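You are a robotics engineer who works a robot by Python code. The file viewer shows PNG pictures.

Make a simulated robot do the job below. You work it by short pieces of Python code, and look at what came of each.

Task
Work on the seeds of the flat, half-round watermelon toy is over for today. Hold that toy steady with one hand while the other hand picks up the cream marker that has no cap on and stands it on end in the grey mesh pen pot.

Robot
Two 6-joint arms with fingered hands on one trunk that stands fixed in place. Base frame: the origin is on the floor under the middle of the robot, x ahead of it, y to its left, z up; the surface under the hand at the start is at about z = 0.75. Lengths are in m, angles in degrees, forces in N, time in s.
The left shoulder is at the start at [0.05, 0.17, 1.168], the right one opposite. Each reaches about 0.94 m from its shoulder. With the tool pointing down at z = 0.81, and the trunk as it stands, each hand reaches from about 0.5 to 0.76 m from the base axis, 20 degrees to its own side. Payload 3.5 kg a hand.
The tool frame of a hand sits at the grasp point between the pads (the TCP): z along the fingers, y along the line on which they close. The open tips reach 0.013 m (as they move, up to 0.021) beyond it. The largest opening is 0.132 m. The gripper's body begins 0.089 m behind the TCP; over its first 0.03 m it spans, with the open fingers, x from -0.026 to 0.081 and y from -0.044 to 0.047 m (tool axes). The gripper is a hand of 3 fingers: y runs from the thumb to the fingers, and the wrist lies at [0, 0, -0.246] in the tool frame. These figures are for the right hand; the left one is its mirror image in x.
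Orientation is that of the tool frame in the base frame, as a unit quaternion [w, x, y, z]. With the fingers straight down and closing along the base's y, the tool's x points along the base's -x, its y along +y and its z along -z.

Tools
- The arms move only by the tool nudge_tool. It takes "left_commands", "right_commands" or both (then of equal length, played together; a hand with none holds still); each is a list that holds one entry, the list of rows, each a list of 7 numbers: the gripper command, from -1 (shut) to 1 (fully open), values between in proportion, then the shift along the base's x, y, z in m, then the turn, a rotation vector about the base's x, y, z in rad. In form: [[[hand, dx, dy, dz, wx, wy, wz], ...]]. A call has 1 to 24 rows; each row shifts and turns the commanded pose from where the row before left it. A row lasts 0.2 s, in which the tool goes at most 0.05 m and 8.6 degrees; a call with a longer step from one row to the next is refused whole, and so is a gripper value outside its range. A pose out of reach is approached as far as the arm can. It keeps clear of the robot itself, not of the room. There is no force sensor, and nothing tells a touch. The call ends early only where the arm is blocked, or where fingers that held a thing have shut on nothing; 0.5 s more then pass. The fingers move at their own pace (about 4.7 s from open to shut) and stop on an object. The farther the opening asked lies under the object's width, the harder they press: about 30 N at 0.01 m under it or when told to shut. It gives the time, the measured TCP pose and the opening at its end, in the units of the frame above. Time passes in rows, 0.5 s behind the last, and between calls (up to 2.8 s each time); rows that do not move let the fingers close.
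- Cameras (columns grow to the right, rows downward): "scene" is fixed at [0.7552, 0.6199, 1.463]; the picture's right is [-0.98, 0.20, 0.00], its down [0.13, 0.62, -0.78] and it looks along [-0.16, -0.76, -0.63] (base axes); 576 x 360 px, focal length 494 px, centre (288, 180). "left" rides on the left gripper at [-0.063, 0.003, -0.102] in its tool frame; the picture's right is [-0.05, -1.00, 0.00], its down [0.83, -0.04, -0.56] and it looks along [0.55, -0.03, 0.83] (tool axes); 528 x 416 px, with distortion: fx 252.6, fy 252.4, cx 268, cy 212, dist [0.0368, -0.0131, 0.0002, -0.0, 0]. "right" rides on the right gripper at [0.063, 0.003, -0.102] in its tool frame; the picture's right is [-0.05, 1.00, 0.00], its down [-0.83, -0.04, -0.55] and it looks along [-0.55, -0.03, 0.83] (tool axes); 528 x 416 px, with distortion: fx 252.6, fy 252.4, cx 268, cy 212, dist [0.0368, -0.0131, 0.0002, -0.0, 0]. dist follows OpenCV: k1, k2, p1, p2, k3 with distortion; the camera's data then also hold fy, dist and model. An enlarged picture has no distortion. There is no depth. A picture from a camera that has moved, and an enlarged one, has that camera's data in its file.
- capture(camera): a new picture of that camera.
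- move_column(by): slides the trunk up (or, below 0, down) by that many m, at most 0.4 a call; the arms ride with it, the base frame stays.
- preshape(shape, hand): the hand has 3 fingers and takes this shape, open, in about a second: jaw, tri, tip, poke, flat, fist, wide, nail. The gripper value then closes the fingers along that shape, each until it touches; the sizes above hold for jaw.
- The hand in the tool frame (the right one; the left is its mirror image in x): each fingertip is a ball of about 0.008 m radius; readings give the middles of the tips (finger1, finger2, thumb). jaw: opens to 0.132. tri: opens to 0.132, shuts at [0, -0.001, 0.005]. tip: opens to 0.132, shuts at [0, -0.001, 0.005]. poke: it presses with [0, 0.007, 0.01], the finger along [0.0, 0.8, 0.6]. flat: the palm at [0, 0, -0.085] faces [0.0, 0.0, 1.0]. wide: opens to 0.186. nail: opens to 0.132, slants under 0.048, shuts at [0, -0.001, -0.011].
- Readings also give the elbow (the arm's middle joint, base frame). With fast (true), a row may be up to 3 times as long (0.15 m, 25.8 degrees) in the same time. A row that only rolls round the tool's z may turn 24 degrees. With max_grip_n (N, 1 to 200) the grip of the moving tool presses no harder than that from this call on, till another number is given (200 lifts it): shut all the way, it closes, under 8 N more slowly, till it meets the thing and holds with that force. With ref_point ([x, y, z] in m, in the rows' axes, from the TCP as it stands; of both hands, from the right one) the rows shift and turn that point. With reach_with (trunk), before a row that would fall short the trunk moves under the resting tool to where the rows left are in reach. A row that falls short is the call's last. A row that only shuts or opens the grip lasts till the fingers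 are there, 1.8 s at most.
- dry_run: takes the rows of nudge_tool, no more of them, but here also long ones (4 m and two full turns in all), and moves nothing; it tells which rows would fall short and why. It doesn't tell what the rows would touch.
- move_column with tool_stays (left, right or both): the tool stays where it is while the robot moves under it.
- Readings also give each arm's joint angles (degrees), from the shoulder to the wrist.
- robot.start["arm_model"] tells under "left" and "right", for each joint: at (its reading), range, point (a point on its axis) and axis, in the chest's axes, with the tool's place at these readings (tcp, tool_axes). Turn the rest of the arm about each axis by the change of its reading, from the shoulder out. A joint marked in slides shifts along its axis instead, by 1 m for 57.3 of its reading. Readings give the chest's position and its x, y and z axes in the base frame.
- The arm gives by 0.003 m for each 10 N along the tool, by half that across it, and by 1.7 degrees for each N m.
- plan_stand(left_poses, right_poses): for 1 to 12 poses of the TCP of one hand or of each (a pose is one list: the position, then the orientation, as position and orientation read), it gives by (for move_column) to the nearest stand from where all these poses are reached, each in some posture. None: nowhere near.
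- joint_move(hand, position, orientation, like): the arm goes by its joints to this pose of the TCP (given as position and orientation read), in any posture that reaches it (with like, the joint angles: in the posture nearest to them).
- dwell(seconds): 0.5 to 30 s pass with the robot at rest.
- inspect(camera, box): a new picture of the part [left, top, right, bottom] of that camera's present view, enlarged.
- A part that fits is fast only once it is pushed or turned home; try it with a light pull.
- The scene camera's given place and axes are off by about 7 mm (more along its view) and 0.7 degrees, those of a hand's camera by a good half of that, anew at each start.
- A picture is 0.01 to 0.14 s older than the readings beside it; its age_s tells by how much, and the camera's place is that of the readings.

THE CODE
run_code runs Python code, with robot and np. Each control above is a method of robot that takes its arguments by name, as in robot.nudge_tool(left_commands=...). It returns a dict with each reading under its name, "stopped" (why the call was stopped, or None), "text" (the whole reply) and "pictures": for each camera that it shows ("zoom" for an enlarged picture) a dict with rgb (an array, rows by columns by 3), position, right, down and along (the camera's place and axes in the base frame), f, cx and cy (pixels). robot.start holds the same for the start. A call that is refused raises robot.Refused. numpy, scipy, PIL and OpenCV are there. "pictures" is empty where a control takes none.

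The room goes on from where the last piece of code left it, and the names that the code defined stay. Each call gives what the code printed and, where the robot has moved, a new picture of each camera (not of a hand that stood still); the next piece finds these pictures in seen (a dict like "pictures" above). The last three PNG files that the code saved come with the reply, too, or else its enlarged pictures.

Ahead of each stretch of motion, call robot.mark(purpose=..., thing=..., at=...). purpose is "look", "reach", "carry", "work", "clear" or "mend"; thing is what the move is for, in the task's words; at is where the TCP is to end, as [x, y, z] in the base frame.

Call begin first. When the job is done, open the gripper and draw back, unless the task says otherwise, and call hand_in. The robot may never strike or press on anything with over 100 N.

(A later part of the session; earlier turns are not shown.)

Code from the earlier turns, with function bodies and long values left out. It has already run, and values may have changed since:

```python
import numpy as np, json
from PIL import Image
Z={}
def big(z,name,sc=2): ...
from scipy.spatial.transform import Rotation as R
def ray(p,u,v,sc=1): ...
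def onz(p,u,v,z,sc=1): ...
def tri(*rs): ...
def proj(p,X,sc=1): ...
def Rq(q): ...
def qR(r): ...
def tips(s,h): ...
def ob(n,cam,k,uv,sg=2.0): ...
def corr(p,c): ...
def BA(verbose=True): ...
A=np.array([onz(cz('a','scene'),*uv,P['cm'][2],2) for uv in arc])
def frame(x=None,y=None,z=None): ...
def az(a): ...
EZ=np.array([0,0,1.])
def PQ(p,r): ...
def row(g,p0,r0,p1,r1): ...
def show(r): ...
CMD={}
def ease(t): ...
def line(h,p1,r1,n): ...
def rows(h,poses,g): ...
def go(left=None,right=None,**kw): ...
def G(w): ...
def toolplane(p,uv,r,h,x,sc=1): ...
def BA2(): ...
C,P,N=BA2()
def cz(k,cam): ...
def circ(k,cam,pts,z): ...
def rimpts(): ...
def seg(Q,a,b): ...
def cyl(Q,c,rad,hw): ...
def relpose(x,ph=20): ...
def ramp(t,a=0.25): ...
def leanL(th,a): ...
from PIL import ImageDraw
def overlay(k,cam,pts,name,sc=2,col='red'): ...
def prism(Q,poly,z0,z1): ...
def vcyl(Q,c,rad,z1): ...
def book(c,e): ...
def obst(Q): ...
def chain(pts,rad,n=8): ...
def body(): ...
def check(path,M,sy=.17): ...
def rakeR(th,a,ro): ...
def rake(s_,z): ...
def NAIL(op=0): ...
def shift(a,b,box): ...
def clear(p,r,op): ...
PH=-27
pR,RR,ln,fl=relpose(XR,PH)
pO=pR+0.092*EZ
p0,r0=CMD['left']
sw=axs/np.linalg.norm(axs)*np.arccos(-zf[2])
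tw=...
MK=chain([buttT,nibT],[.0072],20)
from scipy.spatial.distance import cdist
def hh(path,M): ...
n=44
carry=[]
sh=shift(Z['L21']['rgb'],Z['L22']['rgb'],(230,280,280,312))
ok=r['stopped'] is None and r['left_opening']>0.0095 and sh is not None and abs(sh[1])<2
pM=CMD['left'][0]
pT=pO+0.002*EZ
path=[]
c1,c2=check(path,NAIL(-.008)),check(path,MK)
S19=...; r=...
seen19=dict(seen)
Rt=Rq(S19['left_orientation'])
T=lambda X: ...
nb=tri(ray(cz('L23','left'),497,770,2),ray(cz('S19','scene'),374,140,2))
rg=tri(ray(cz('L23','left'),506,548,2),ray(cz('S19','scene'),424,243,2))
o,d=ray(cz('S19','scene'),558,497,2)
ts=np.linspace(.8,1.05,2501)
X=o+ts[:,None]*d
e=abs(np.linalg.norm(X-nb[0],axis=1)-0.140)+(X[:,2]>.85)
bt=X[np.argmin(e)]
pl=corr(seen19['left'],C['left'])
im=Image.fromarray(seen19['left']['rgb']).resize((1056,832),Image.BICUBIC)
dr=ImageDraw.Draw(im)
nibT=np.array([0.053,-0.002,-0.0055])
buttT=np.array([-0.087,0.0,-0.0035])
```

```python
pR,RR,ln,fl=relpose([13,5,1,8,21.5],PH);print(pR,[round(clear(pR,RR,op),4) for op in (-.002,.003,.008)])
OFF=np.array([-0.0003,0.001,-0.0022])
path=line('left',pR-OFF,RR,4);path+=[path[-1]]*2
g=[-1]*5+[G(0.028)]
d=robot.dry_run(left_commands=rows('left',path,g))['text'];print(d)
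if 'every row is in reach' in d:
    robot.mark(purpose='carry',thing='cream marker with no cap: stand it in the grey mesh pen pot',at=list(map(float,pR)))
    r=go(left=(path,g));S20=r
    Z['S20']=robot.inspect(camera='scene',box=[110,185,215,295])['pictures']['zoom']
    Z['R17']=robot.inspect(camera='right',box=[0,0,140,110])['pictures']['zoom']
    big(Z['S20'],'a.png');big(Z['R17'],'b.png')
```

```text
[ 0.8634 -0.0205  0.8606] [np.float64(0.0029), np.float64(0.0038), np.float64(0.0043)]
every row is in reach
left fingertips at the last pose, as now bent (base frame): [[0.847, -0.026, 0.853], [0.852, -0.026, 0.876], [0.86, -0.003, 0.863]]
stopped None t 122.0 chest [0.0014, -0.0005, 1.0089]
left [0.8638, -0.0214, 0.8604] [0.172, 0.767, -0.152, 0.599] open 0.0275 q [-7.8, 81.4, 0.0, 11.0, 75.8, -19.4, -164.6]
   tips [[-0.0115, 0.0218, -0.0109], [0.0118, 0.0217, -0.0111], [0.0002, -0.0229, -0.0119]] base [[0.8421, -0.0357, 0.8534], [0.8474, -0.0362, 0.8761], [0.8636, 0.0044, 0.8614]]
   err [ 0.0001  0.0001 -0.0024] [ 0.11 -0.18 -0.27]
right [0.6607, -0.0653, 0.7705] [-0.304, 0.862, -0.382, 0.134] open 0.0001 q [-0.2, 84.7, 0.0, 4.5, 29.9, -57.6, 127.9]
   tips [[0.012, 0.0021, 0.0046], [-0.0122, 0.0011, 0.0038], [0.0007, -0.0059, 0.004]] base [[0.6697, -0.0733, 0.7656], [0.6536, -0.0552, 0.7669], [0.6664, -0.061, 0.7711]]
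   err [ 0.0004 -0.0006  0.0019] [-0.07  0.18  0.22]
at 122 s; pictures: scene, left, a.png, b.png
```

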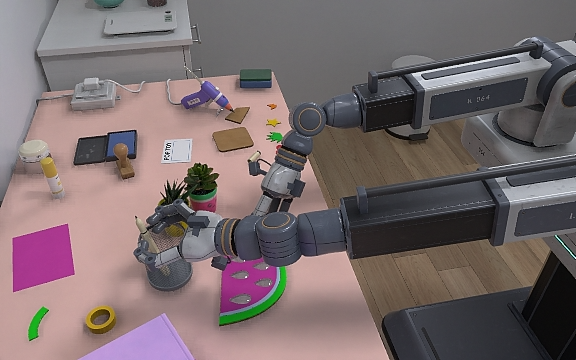

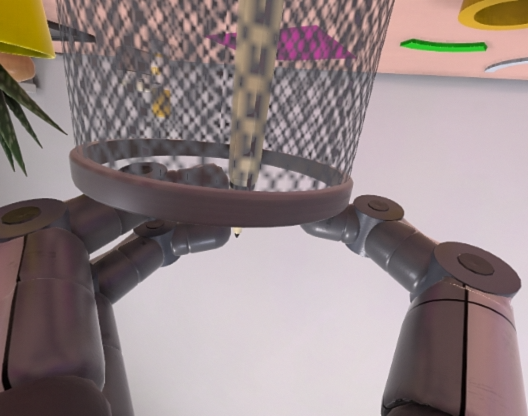

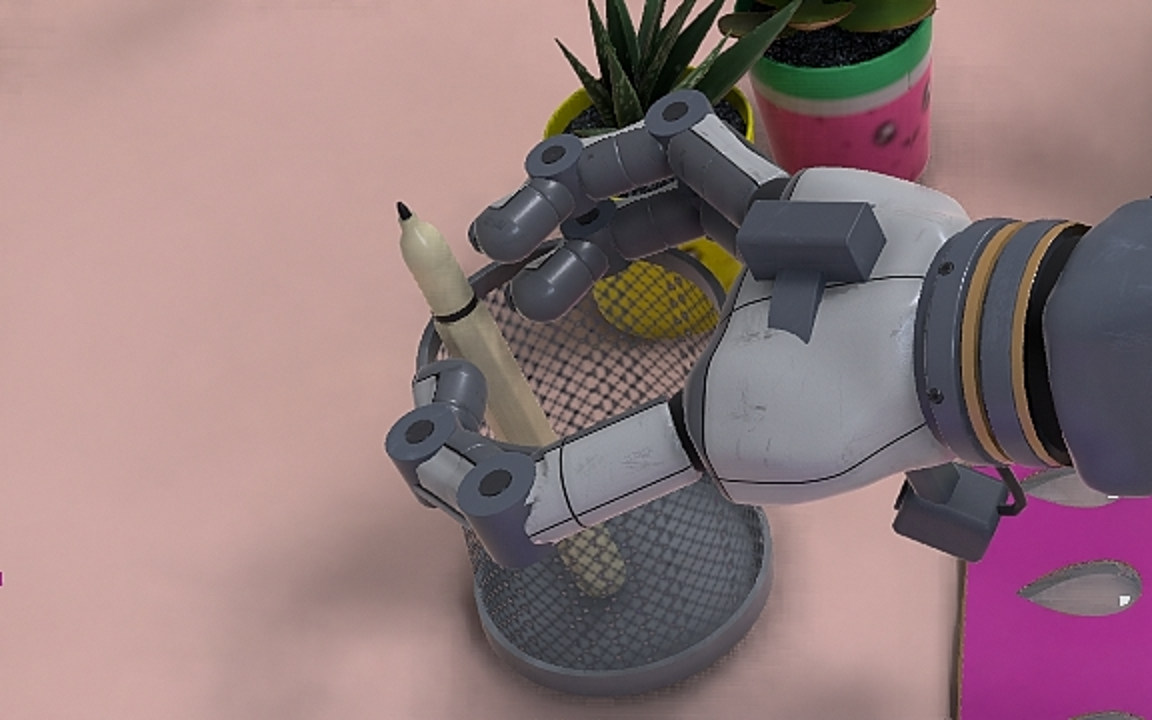

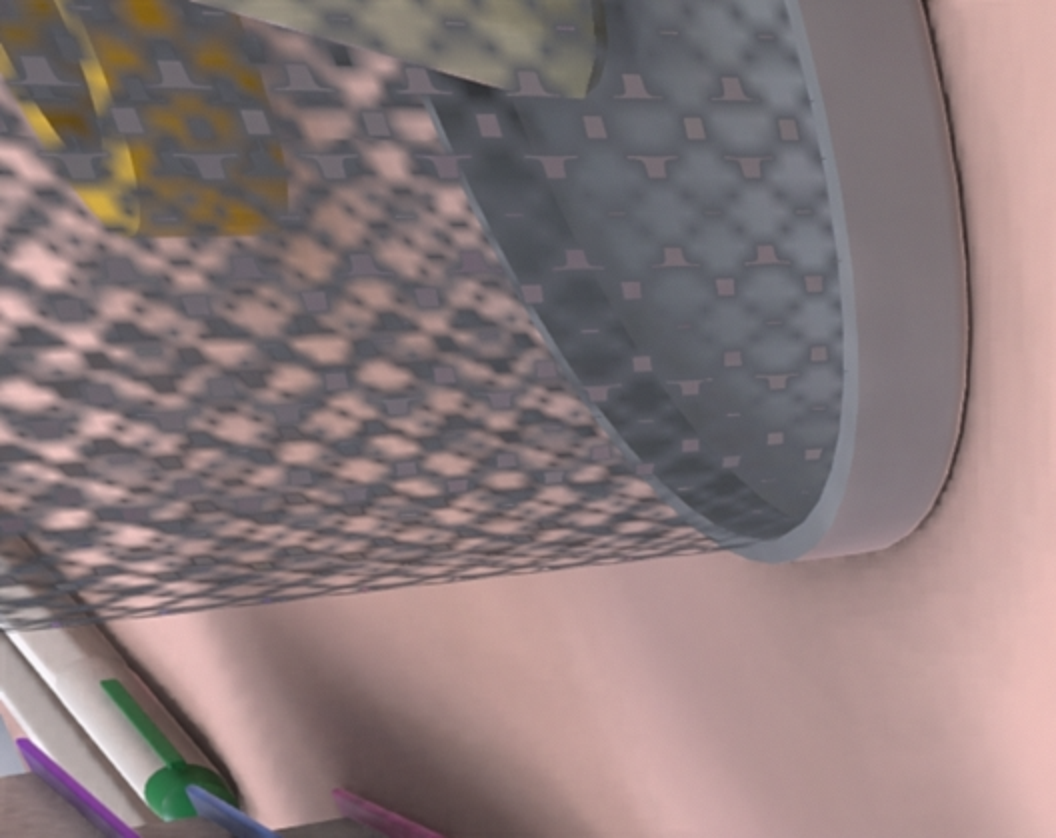

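```python
pl0,rl0=CMD['left'];pr0,rr0=CMD['right'];n=24;Lp=[];Rp=[]
for i in range(1,n+1):
    t=i/n
    Lp.append((pl0+(0.12*az(153)+0.10*EZ)*ease(t/0.8)+np.array([0,0.05,0])*ease((t-0.25)/0.75),rl0))
    Rp.append((pr0+0.125*EZ*ease((t-0.2)/0.7)+np.array([-0.05,-0.05,0])*ease((t-0.35)/0.65),rr0))
gl=[G(0.028)]*5+[1]*19;gr=[-1]*8+[1]*16
print([round(clear(p+OFF,r_,0.009),4) for p,r_ in Lp[:8]],check(Lp[5:],NAIL(0.03)))
d=robot.dry_run(left_commands=rows('left',Lp,gl),right_commands=rows('right',Rp,gr))['text'];print(d)
if 'every row is in reach' in d:
    robot.mark(purpose='clear',thing='cream marker in the pen pot, and the watermelon toy',at=list(map(float,Lp[-1][0])))
    r=go(left=(Lp,gl),right=(Rp,gr));S21=r
    Z['S21']=robot.inspect(camera='scene',box=[110,185,215,295])['pictures']['zoom']
    Z['a2']=robot.inspect(camera='scene',box=[195,222,303,330])['pictures']['zoom']
    big(Z['S21'],'a.png');big(Z['a2'],'b.png')
```

```text
[np.float64(0.0042), np.float64(0.0052), np.float64(0.0073), np.float64(0.0107), np.float64(0.0152), np.float64(0.0207), np.float64(0.0271), np.float64(0.0341)] ({'pot': 0.0237, 'books': 0.0614, 'tape': 0.1273, 'toy': 0.0689, 'table': 0.0751}, 0.5843)
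every row is in reach
left fingertips at the last pose, as now bent (base frame): [[0.735, 0.069, 0.954], [0.741, 0.069, 0.977], [0.757, 0.11, 0.962]]
right fingertips at the last pose, as now bent (base frame): [[0.62, -0.123, 0.89], [0.604, -0.105, 0.89], [0.617, -0.11, 0.895]]
stopped None t 129.6 chest [0.0014, -0.0004, 1.0088]
left [0.7581, 0.0833, 0.9614] [0.172, 0.767, -0.152, 0.599] open 0.1305 q [2.6, 90.9, 0.0, 4.2, 64.0, -32.5, -152.4]
   tips [[-0.0122, 0.0731, 0.0053], [0.0119, 0.0727, 0.0046], [0.0001, -0.0752, 0.0037]] base [[0.7277, 0.0159, 0.9543], [0.733, 0.0159, 0.9779], [0.7944, 0.1489, 0.9545]]
   err [ 0.0013  0.0003 -0.0014] [ 0.11 -0.18 -0.27]
right [0.6112, -0.1149, 0.8946] [-0.305, 0.862, -0.382, 0.134] open 0.1316 q [6.2, 99.9, 0.0, 2.0, 29.3, -74.1, 130.0]
   tips [[0.0121, 0.0747, 0.0047], [-0.0128, 0.0752, 0.0045], [-0.0001, -0.0743, 0.0042]] base [[0.5784, -0.1609, 0.844], [0.5613, -0.1428, 0.8439], [0.6559, -0.0743, 0.938]]
   err [ 0.0009 -0.0002  0.001 ] [0.03 0.14 0.24]
at 130 s; pictures: scene, right, left, a.png, b.png
```

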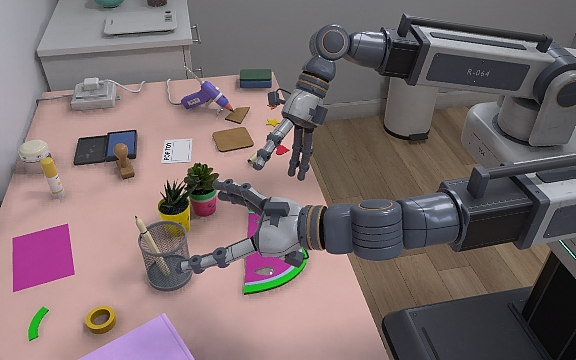

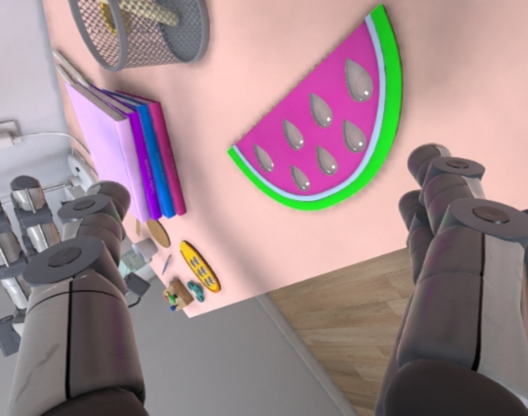

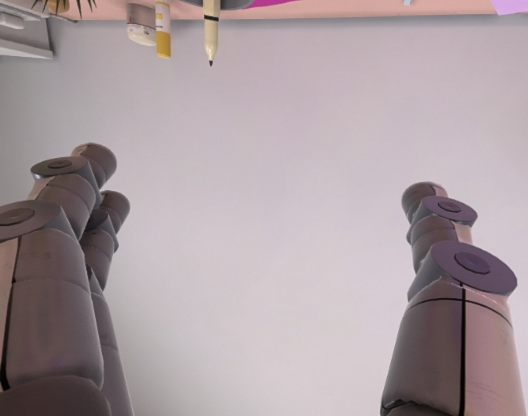

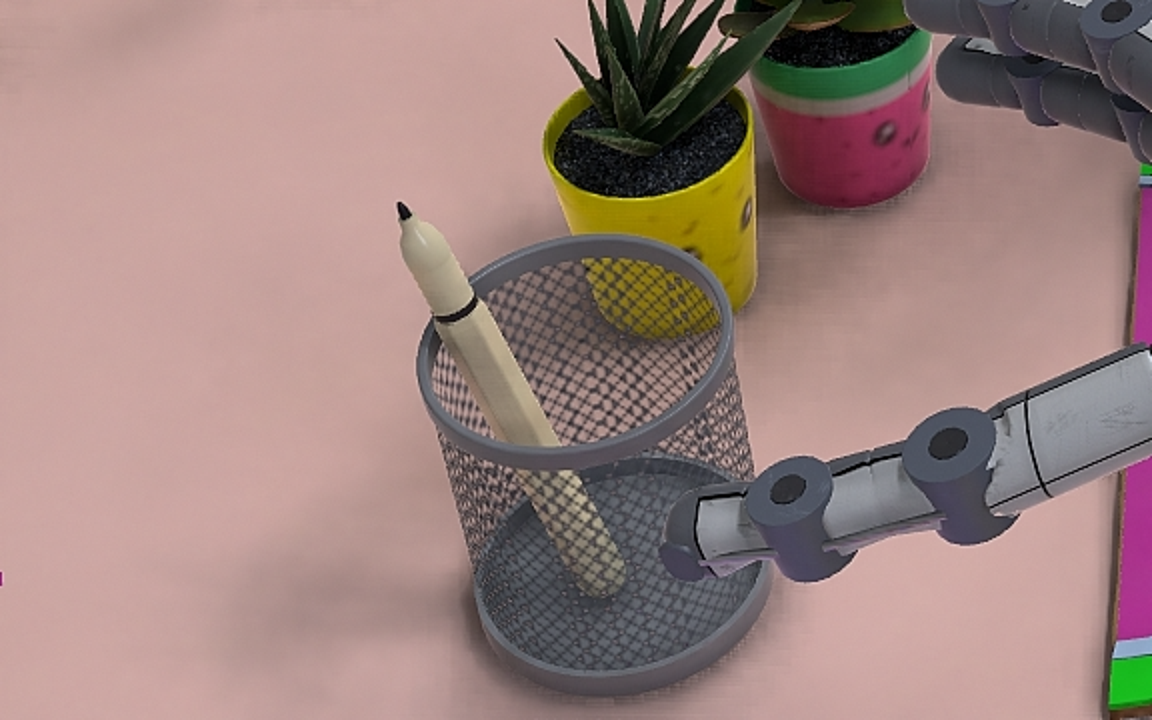

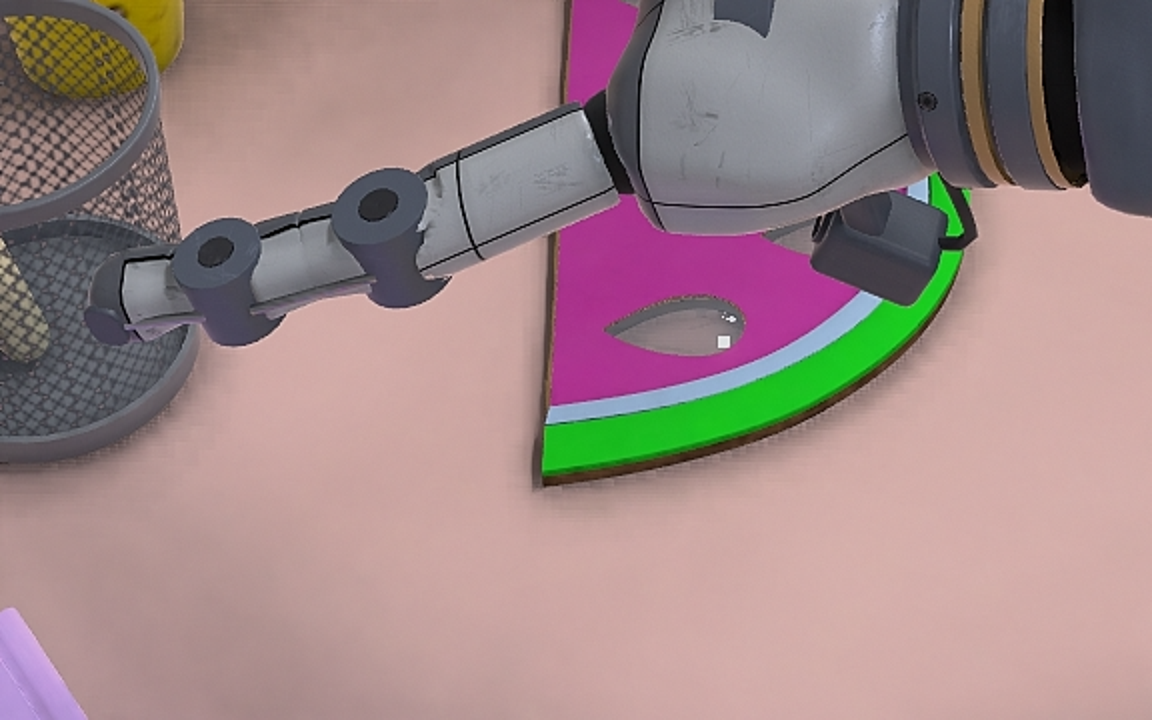

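```python
seen21=dict(seen)
Z['R18']=robot.inspect(camera='right',box=[200,0,430,225])['pictures']['zoom']
Z['S22']=robot.inspect(camera='scene',box=[215,195,335,300])['pictures']['zoom']
big(Z['R18'],'a.png');big(Z['S22'],'b.png')
for n,a,b in (('cp',(378,678),(542,473)),('s4',(442,518),(603,329))):
    A_,B_=onz(cz('a','scene'),*a,.7575,2),onz(cz('a2','scene'),*b,.7575,2);print(n,A_,B_,B_-A_)
```

```text
cp [0.7574 0.1069 0.7575] [0.7085 0.0517 0.7575] [-0.0489 -0.0551  0.    ]
s4 [0.7361 0.061  0.7575] [0.6851 0.0058 0.7575] [-0.051  -0.0552  0.    ]
at 130 s; pictures: a.png, b.png
```

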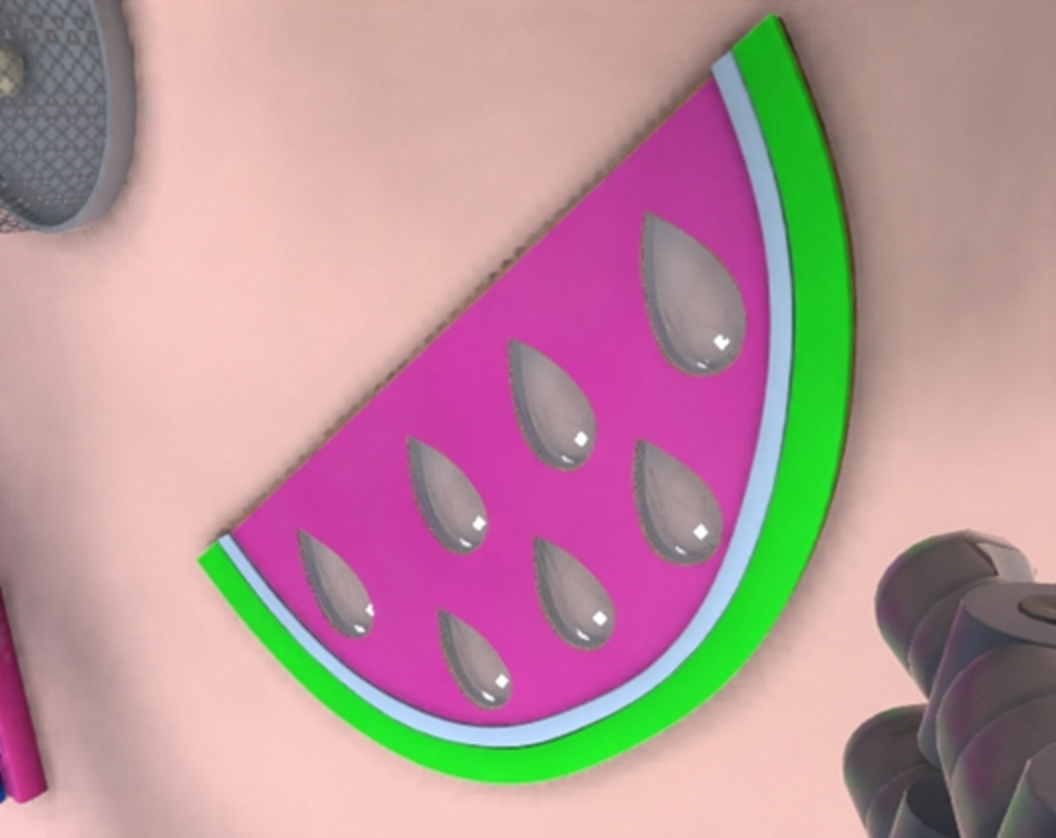

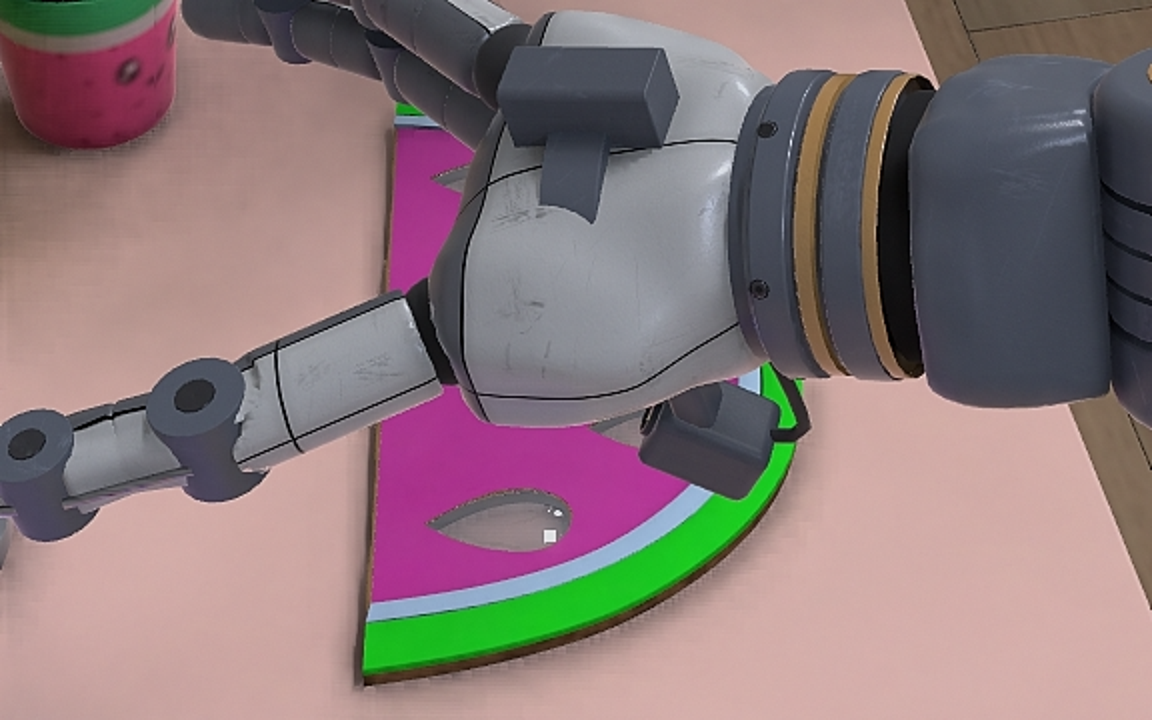

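```python
OLD={k:P[k][:2] for k in ('cm','cp','s1','s2','s3','s4','s5','s6')}
def toyfit(k,uvs):
    c=cz(k,'right');A_=np.array([OLD[n] for n in uvs]);B_=np.array([onz(c,*uv,.7583 if n[0]=='c' else .7573,2)[:2] for n,uv in uvs.items()])
    a,b=A_-A_.mean(0),B_-B_.mean(0);ang=np.arctan2((a[:,0]*b[:,1]-a[:,1]*b[:,0]).sum(),(a*b).sum());M=np.array([[np.cos(ang),-np.sin(ang)],[np.sin(ang),np.cos(ang)]])
    f=lambda X:(np.array(X)-A_.mean(0))@M.T+B_.mean(0)
    print('turn',np.degrees(ang),'res',np.abs(f(A_)-B_).max());return f
f=toyfit('R18',dict(cm=(774,14),cp=(198,561),s1=(644,211),s2=(508,338),s3=(407,435),s4=(297,529),s5=(535,536),s6=(439,607)))
outline=A[:,:2]+[0,0.0012];x_,y_=outline.T;cr=x_*np.roll(y_,-1)-np.roll(x_,-1)*y_
COM=np.array([((x_+np.roll(x_,-1))*cr).sum(),((y_+np.roll(y_,-1))*cr).sum()])/(3*cr.sum())
CC=np.array([0.7327,0.0]);com1,cc1=f(COM),f(CC);D=COM-com1;u=D/np.linalg.norm(D);print('COM',COM,com1,D,np.linalg.norm(D))
E=np.array([onz(cz('R18','right'),*uv,.7583,2)[:2] for uv in [(828,140),(851,310),(838,480),(790,595),(720,690),(610,762)]]);print(np.linalg.norm(E-cc1,axis=1),np.degrees(np.arctan2(*(E-cc1).T[::-1]))%360)
w=com1-cc1;Rc=0.1165;t=w@u+np.sqrt((w@u)**2-w@w+Rc**2);K=com1-t*u;an=np.degrees(np.arctan2(*(K-cc1)[::-1]))%360;print('contact',K,an,np.degrees(np.arctan2(u[1],u[0])))
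RPu=leanL(33,an);TO=np.array([0,0.0746,0.0049])
def pp(xy,z,r_=RPu): return np.r_[xy,z]-r_.apply(TO)-np.array([0.0007,-0.0003,0.0005]),r_
p1,_=pp(K-0.010*u,0.7615);p0,r0=CMD['right'];rv=(RPu*r0.inv()).as_rotvec()
app=[(p0+(p1-p0)*np.array([ease(i/8),ease(i/8),ease(i/11)]),R.from_rotvec(rv*ease(i/8))*r0) for i in range(1,12)]
L=np.linalg.norm(D)
push=[pp(K+(-0.010+(0.010+0.5*L)*ramp(i/10,.25))*u,0.7615) for i in range(1,11)]
OPEN=np.r_[body()*[-1,1,1,1],*[chain([(x,.0746,.005),(x,.073,-.019),(x,.06,-.05),(x,.026,-.089)],[.0088,.0105,.0115]) for x in (-.012,.012)],chain([(0,-.075,.004),(0,-.073,-.018),(0,-.06,-.05),(0,-.028,-.089)],[.01,.012,.014])]
full=app+push+[pp(K+L*u,.7615)]
print(check(app,OPEN,-.17),check(full,OPEN,-.17))
LHP=Rq(S21['left_orientation']).apply(OPEN[:,:3]*[-1,1,1])+S21['left_position']
print('hands',min((cdist(r_.apply(OPEN[:,:3])+p,LHP)-OPEN[:,3:4]-OPEN[:,3]).min() for p,r_ in full))
print(robot.dry_run(right_commands=rows('right',full,1))['text'])
```

```text
turn -2.1583986887397937 res 0.0013385192291569328
COM [0.692  0.0051] [ 0.6397 -0.0499] [0.0522 0.055 ] 0.07582847458032933
[0.1091 0.108  0.1091 0.1088 0.1094 0.1103] [252.0275 236.6948 219.9194 205.9835 190.4465 169.5602]
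contact [ 0.5789 -0.1139] 209.53193818816428 46.447771504468136
({'pot': 0.1076, 'books': 0.2239, 'tape': 0.2727, 'toy': 0.0752, 'table': 0.0003}, 0.4568) ({'pot': 0.0479, 'books': 0.1386, 'tape': 0.1997, 'toy': -0.0001, 'table': 0.0003}, 0.5209)
hands 0.061865814047119716
every row is in reach
right fingertips at the last pose, as now bent (base frame): [[0.638, -0.069, 0.762], [0.625, -0.048, 0.761], [0.74, 0.003, 0.844]]
at 130 s; pictures: scene
```

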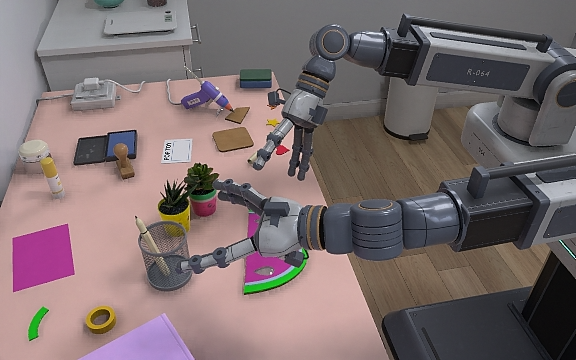

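```python
ZP=0.7608
p1,_=pp(K-0.010*u,ZP)
app=[(p0+(p1-p0)*np.array([ease(i/8),ease(i/8),ease(i/11)]),R.from_rotvec(rv*ease(i/8))*r0) for i in range(1,12)]
push=[pp(K+(-0.010+(0.010+0.5*L)*ramp(i/10,.25))*u,ZP) for i in range(1,11)]
robot.mark(purpose='mend',thing='watermelon toy: push it back to its place',at=list(map(float,pp(K+L*u,ZP)[0])))
r=go(right=(app+push,1));S22=r
Z['R19']=robot.capture(camera='right')['pictures']['right']
Z['a3']=robot.inspect(camera='scene',box=[195,222,303,330])['pictures']['zoom']
big(Z['R19'],'a.png');big(Z['a3'],'b.png')
```

```text
stopped None t 134.1 chest [0.0015, -0.0003, 1.0088]
left [0.7581, 0.0835, 0.9613] [0.172, 0.767, -0.151, 0.599] open 0.1305 q [2.6, 90.9, 0.0, 4.2, 64.0, -32.5, -152.4]
   tips [[-0.0122, 0.0731, 0.0053], [0.0119, 0.0727, 0.0046], [0.0001, -0.0752, 0.0037]] base [[0.7278, 0.016, 0.9543], [0.7331, 0.0161, 0.9779], [0.7943, 0.1492, 0.9543]]
   err [ 0.0013  0.0005 -0.0015] [ 0.04 -0.16 -0.18]
right [0.6575, -0.0556, 0.8054] [-0.243, 0.831, -0.481, 0.143] open 0.1316 q [-5.7, 90.5, 0.0, 4.2, 14.5, -60.8, 152.2]
   tips [[0.0121, 0.0747, 0.0047], [-0.0128, 0.0752, 0.0045], [-0.0001, -0.0743, 0.0042]] base [[0.6113, -0.0962, 0.7611], [0.5984, -0.0749, 0.7609], [0.7136, -0.0232, 0.842]]
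   err [0.0011 0.001  0.0004] [-0.33  0.12  0.28]
at 134 s; pictures: scene, right, a.png, b.png
```

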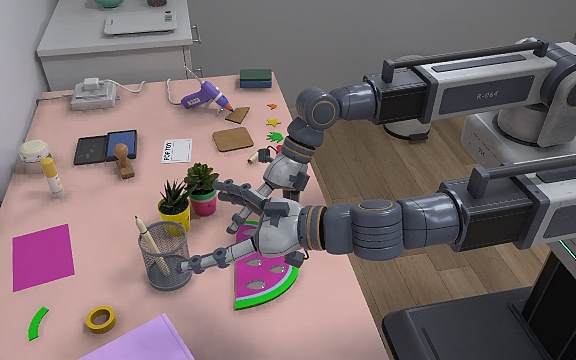

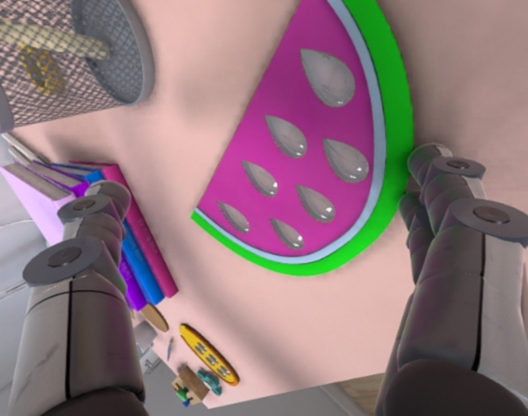

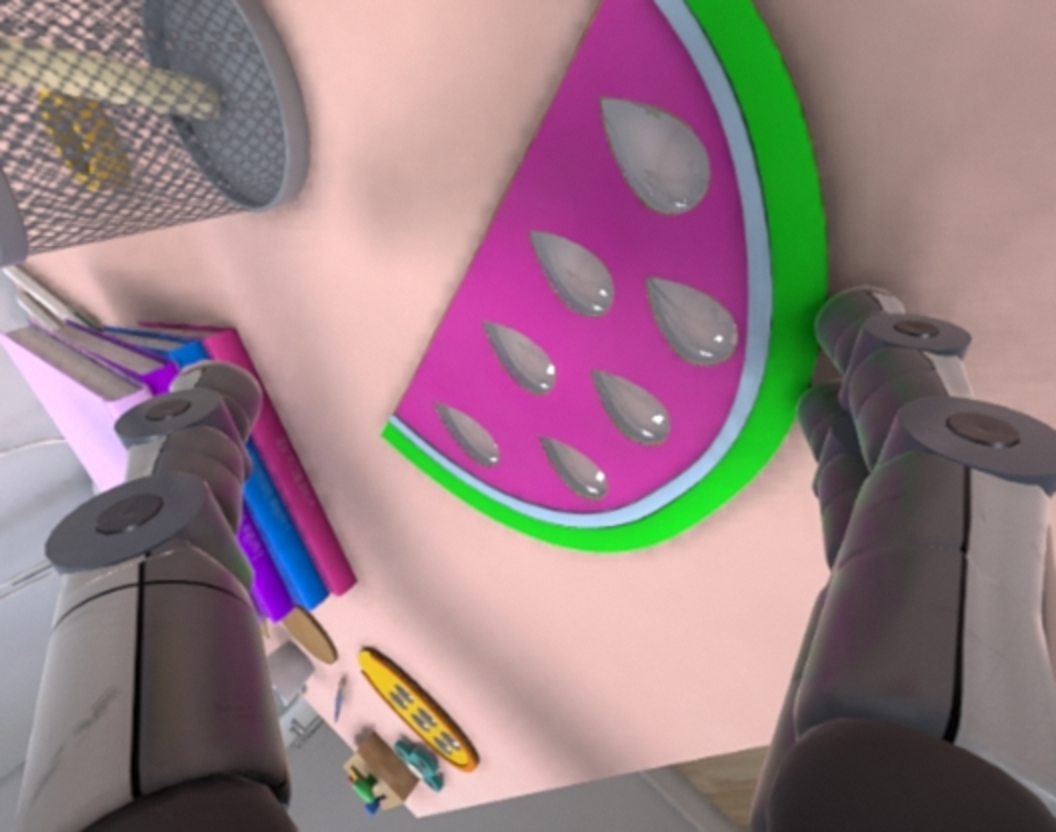

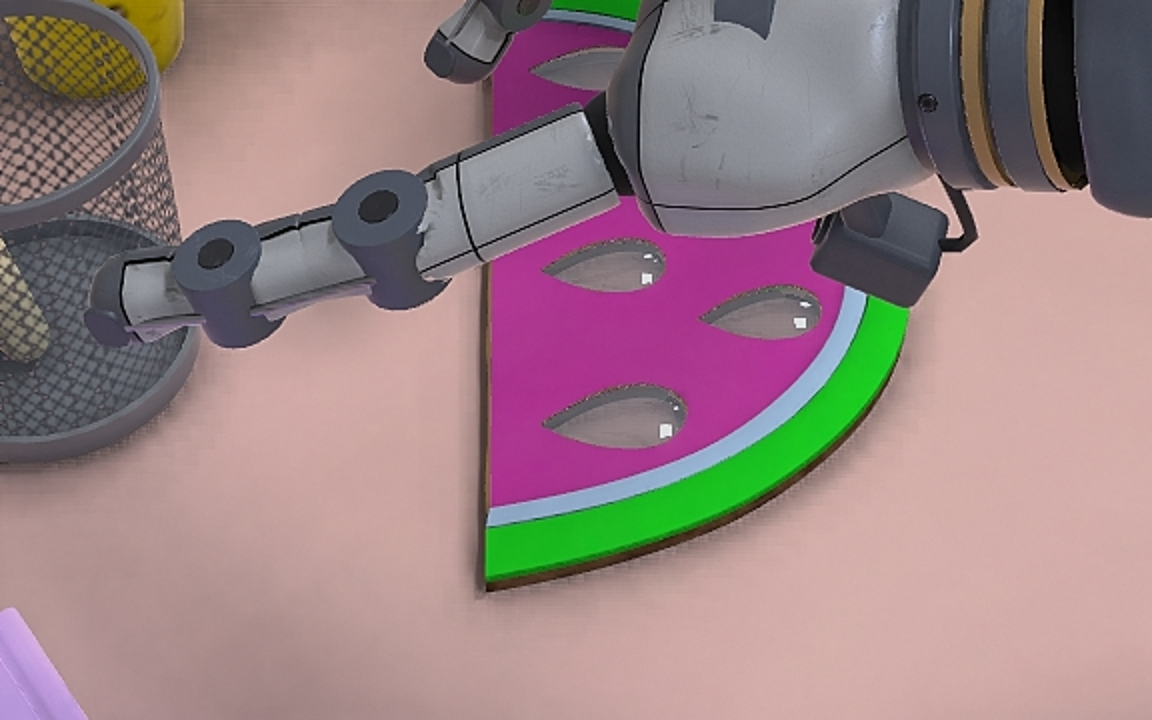

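```python
ORIG=dict(cp=(378,678),s4=(442,518),s3=(447,355),s6=(606,407),s1=(444,144))
def toy2(k,uvs):
    A_=np.array([onz(cz('a','scene'),*ORIG[n],.7573,2)[:2] for n in uvs]);B_=np.array([onz(cz(k,'scene'),*uv,.7573,2)[:2] for uv in uvs.values()])
    a,b=A_-A_.mean(0),B_-B_.mean(0);ang=np.arctan2((a[:,0]*b[:,1]-a[:,1]*b[:,0]).sum(),(a*b).sum());M=np.array([[np.cos(ang),-np.sin(ang)],[np.sin(ang),np.cos(ang)]])
    d=(COM-A_.mean(0))@M.T+B_.mean(0)-COM;print('turn',np.degrees(ang),'offset',d);return d
d=toy2('a3',dict(cp=(486,578),s4=(541,423),s3=(541,270),s6=(698,319),s1=(529,71)))
p0,r0=CMD['right'];pe=p0-np.r_[d,0]
r=go(right=([(p0+(pe-p0)*ramp(i/8,.3),r0) for i in range(1,9)],1))
pf=pe-np.r_[0.04*u,0]+0.11*EZ
robot.mark(purpose='clear',thing='watermelon toy',at=list(map(float,pf)))
r=go(right=([(pe-np.r_[0.04*u,0]*ease(i/9)+0.11*EZ*ease((i-2)/11),r0) for i in range(1,14)],1));S23=r
Z['a4']=robot.inspect(camera='scene',box=[195,222,303,330])['pictures']['zoom']
Z['S23']=robot.inspect(camera='scene',box=[110,185,215,295])['pictures']['zoom']
Z['o3']=robot.inspect(camera='scene',box=[0,215,130,345])['pictures']['zoom']
big(Z['a4'],'a.png');big(Z['S23'],'b.png');big(Z['o3'],'c.png')
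```

```text
turn 0.5163604087597652 offset [-0.0293 -0.0257]
stopped None t 136.3 chest [0.0015, -0.0003, 1.0088]
left [0.7581, 0.0835, 0.9613] [0.172, 0.767, -0.151, 0.599] open 0.1305 q [2.6, 90.9, 0.0, 4.2, 64.0, -32.5, -152.4]
   tips [[-0.0122, 0.0731, 0.0053], [0.0119, 0.0727, 0.0046], [0.0001, -0.0752, 0.0037]] base [[0.7278, 0.016, 0.9543], [0.7331, 0.0161, 0.9779], [0.7943, 0.1492, 0.9543]]
   err [ 0.0013  0.0005 -0.0015] [ 0.04 -0.16 -0.18]
right [0.687, -0.0307, 0.8062] [-0.243, 0.83, -0.481, 0.143] open 0.1312 q [-8.1, 90.5, 0.0, 6.0, 13.2, -60.3, 154.8]
   tips [[0.0121, 0.0747, 0.0047], [-0.0121, 0.0735, 0.0052], [-0.0001, -0.0743, 0.0042]] base [[0.6408, -0.0713, 0.7619], [0.6299, -0.0496, 0.762], [0.7431, 0.0016, 0.8429]]
   err [0.0013 0.0002 0.0012] [-0.3   0.11  0.22]
stopped None t 139.4 chest [0.0015, -0.0003, 1.0088]
left [0.7581, 0.0835, 0.9613] [0.172, 0.767, -0.151, 0.599] open 0.1305 q [2.6, 90.9, 0.0, 4.2, 64.0, -32.5, -152.4]
   tips [[-0.0122, 0.0731, 0.0053], [0.0119, 0.0727, 0.0046], [0.0001, -0.0752, 0.0037]] base [[0.7278, 0.016, 0.9543], [0.7331, 0.0161, 0.9779], [0.7943, 0.1492, 0.9543]]
   err [ 0.0013  0.0005 -0.0015] [ 0.04 -0.16 -0.18]
right [0.6598, -0.0574, 0.9151] [-0.243, 0.83, -0.481, 0.143] open 0.1311 q [-5.4, 103.1, 0.0, 5.0, 13.4, -73.1, 155.2]
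   tips [[0.0121, 0.0747, 0.0047], [-0.0121, 0.0735, 0.0052], [-0.0001, -0.0743, 0.0042]] base [[0.6136, -0.098, 0.8708], [0.6027, -0.0763, 0.8709], [0.7159, -0.0251, 0.9518]]
   err [0.0016 0.0025 0.0001] [-0.3   0.11  0.22]
at 139 s; pictures: scene, right, a.png, b.png, c.png
```

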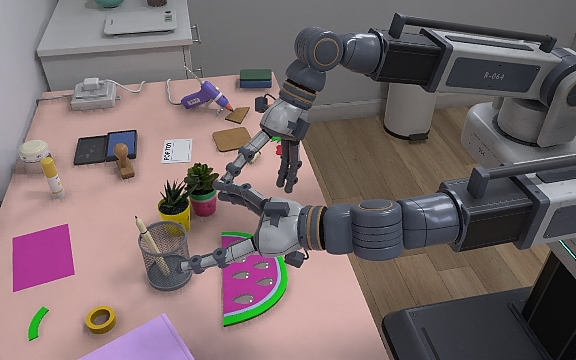

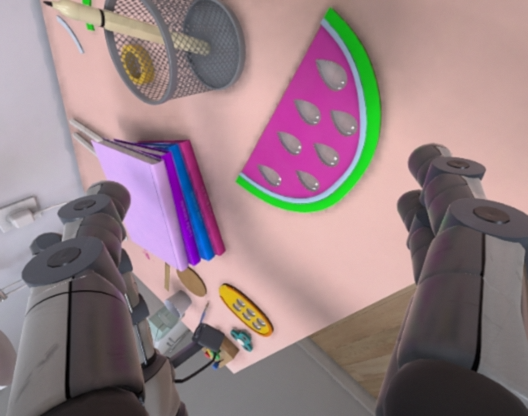

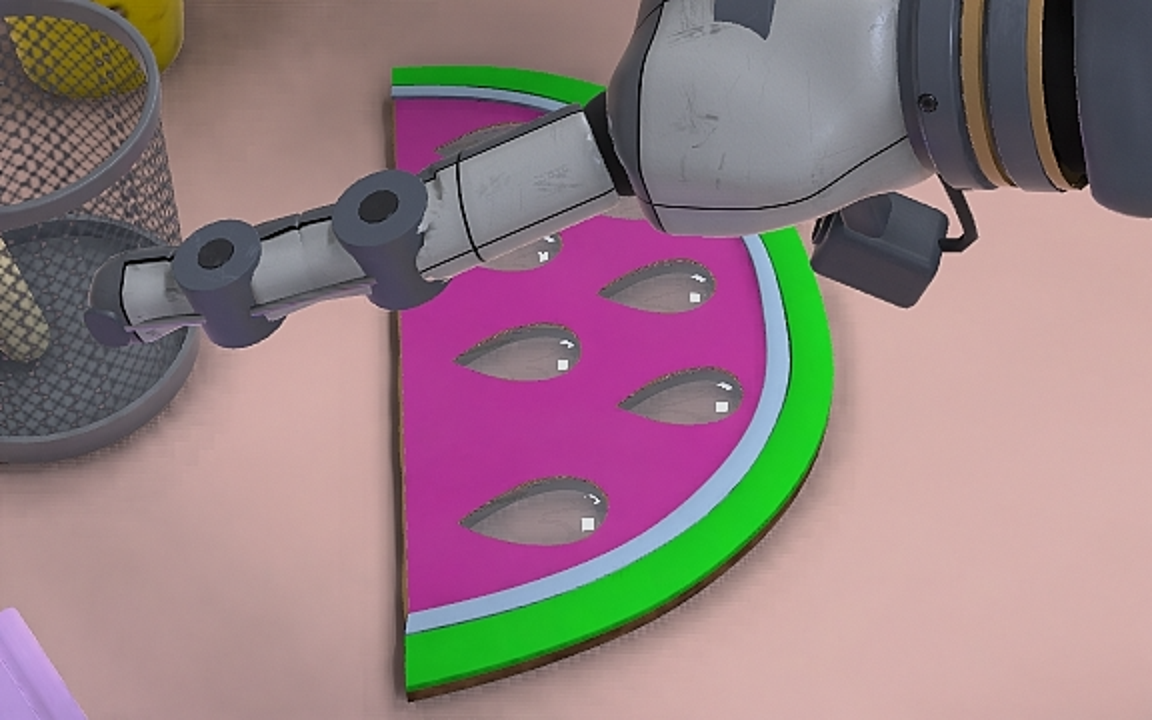

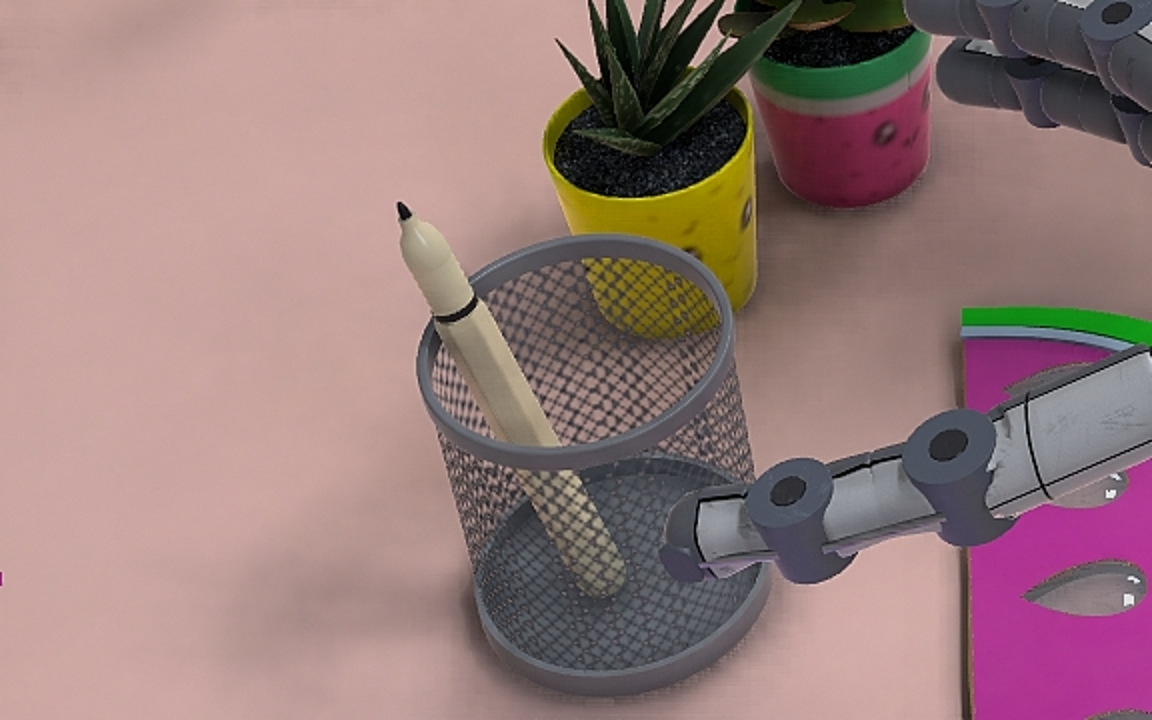

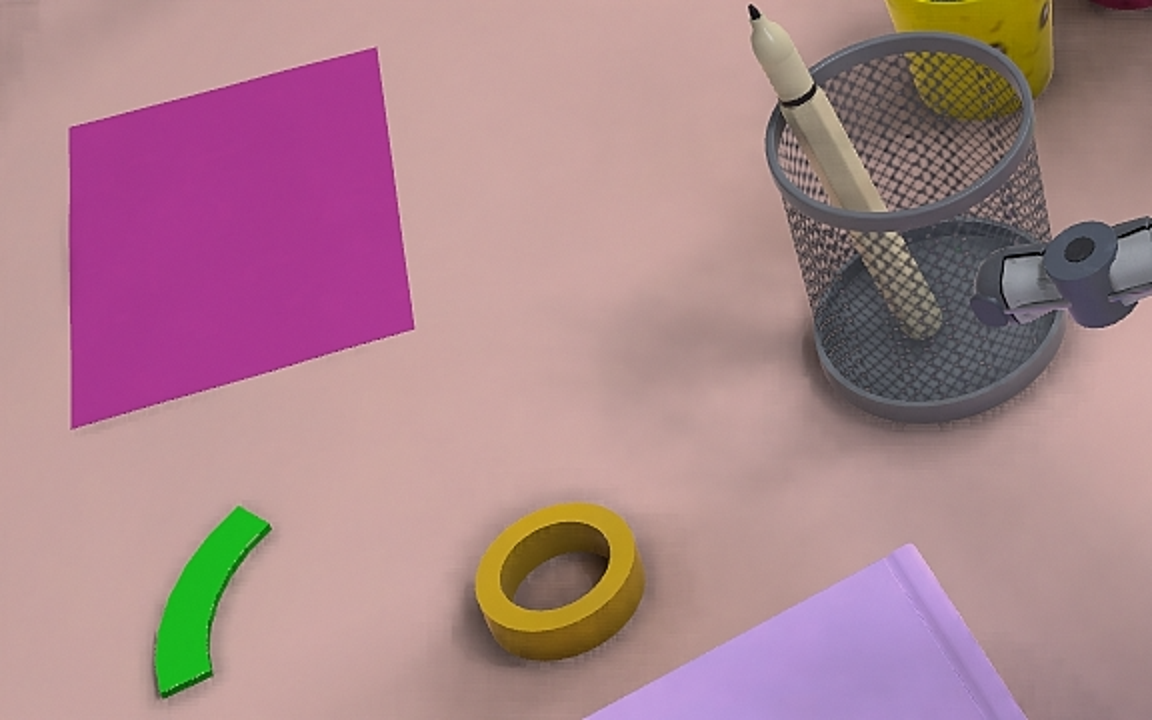

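```python
ORIG['cm']=(410,60)
toy2('a4',dict(cp=(406,688),s4=(458,523),s3=(452,362),s6=(616,406),cm=(392,68)))
pr=corr(seen['right'],C['right'])
nb=tri(ray(pr,42,4),ray(cz('S23','scene'),400,202,2));bt=tri(ray(pr,208,48),ray(cz('S23','scene'),602,579,2));print(nb,bt)
v=nb[0]-bt[0];print('length',np.linalg.norm(v),'lean',np.degrees(np.arccos(v[2]/np.linalg.norm(v))))
for n,b in {'tape':(230,245,330,335),'books':(400,265,490,330),'pot rim':(380,70,410,110),'plant':(505,5,535,45)}.items(): print(n,shift(Z['o']['rgb'],Z['o3']['rgb'],b))
```

```text
turn 3.223870411339156 offset [-0.0009  0.0004]
(array([ 0.8729, -0.0371,  0.8934]), [0.0007176135000812482, 0.0007176135000812434]) (array([ 0.8417, -0.0203,  0.7585]), [0.00017320662522562672, 0.00017320662522568513])
length 0.13947284213303077 lean 14.710389789934439
tape [ 0.07 -0.03  1.  ]
books None
pot rim [-0.13  0.55  0.98]
plant [-0.2   0.22  0.93]
at 139 s; pictures: none, as the robot has not moved
```

Request:
hand_in()

```text
Handed in.
```

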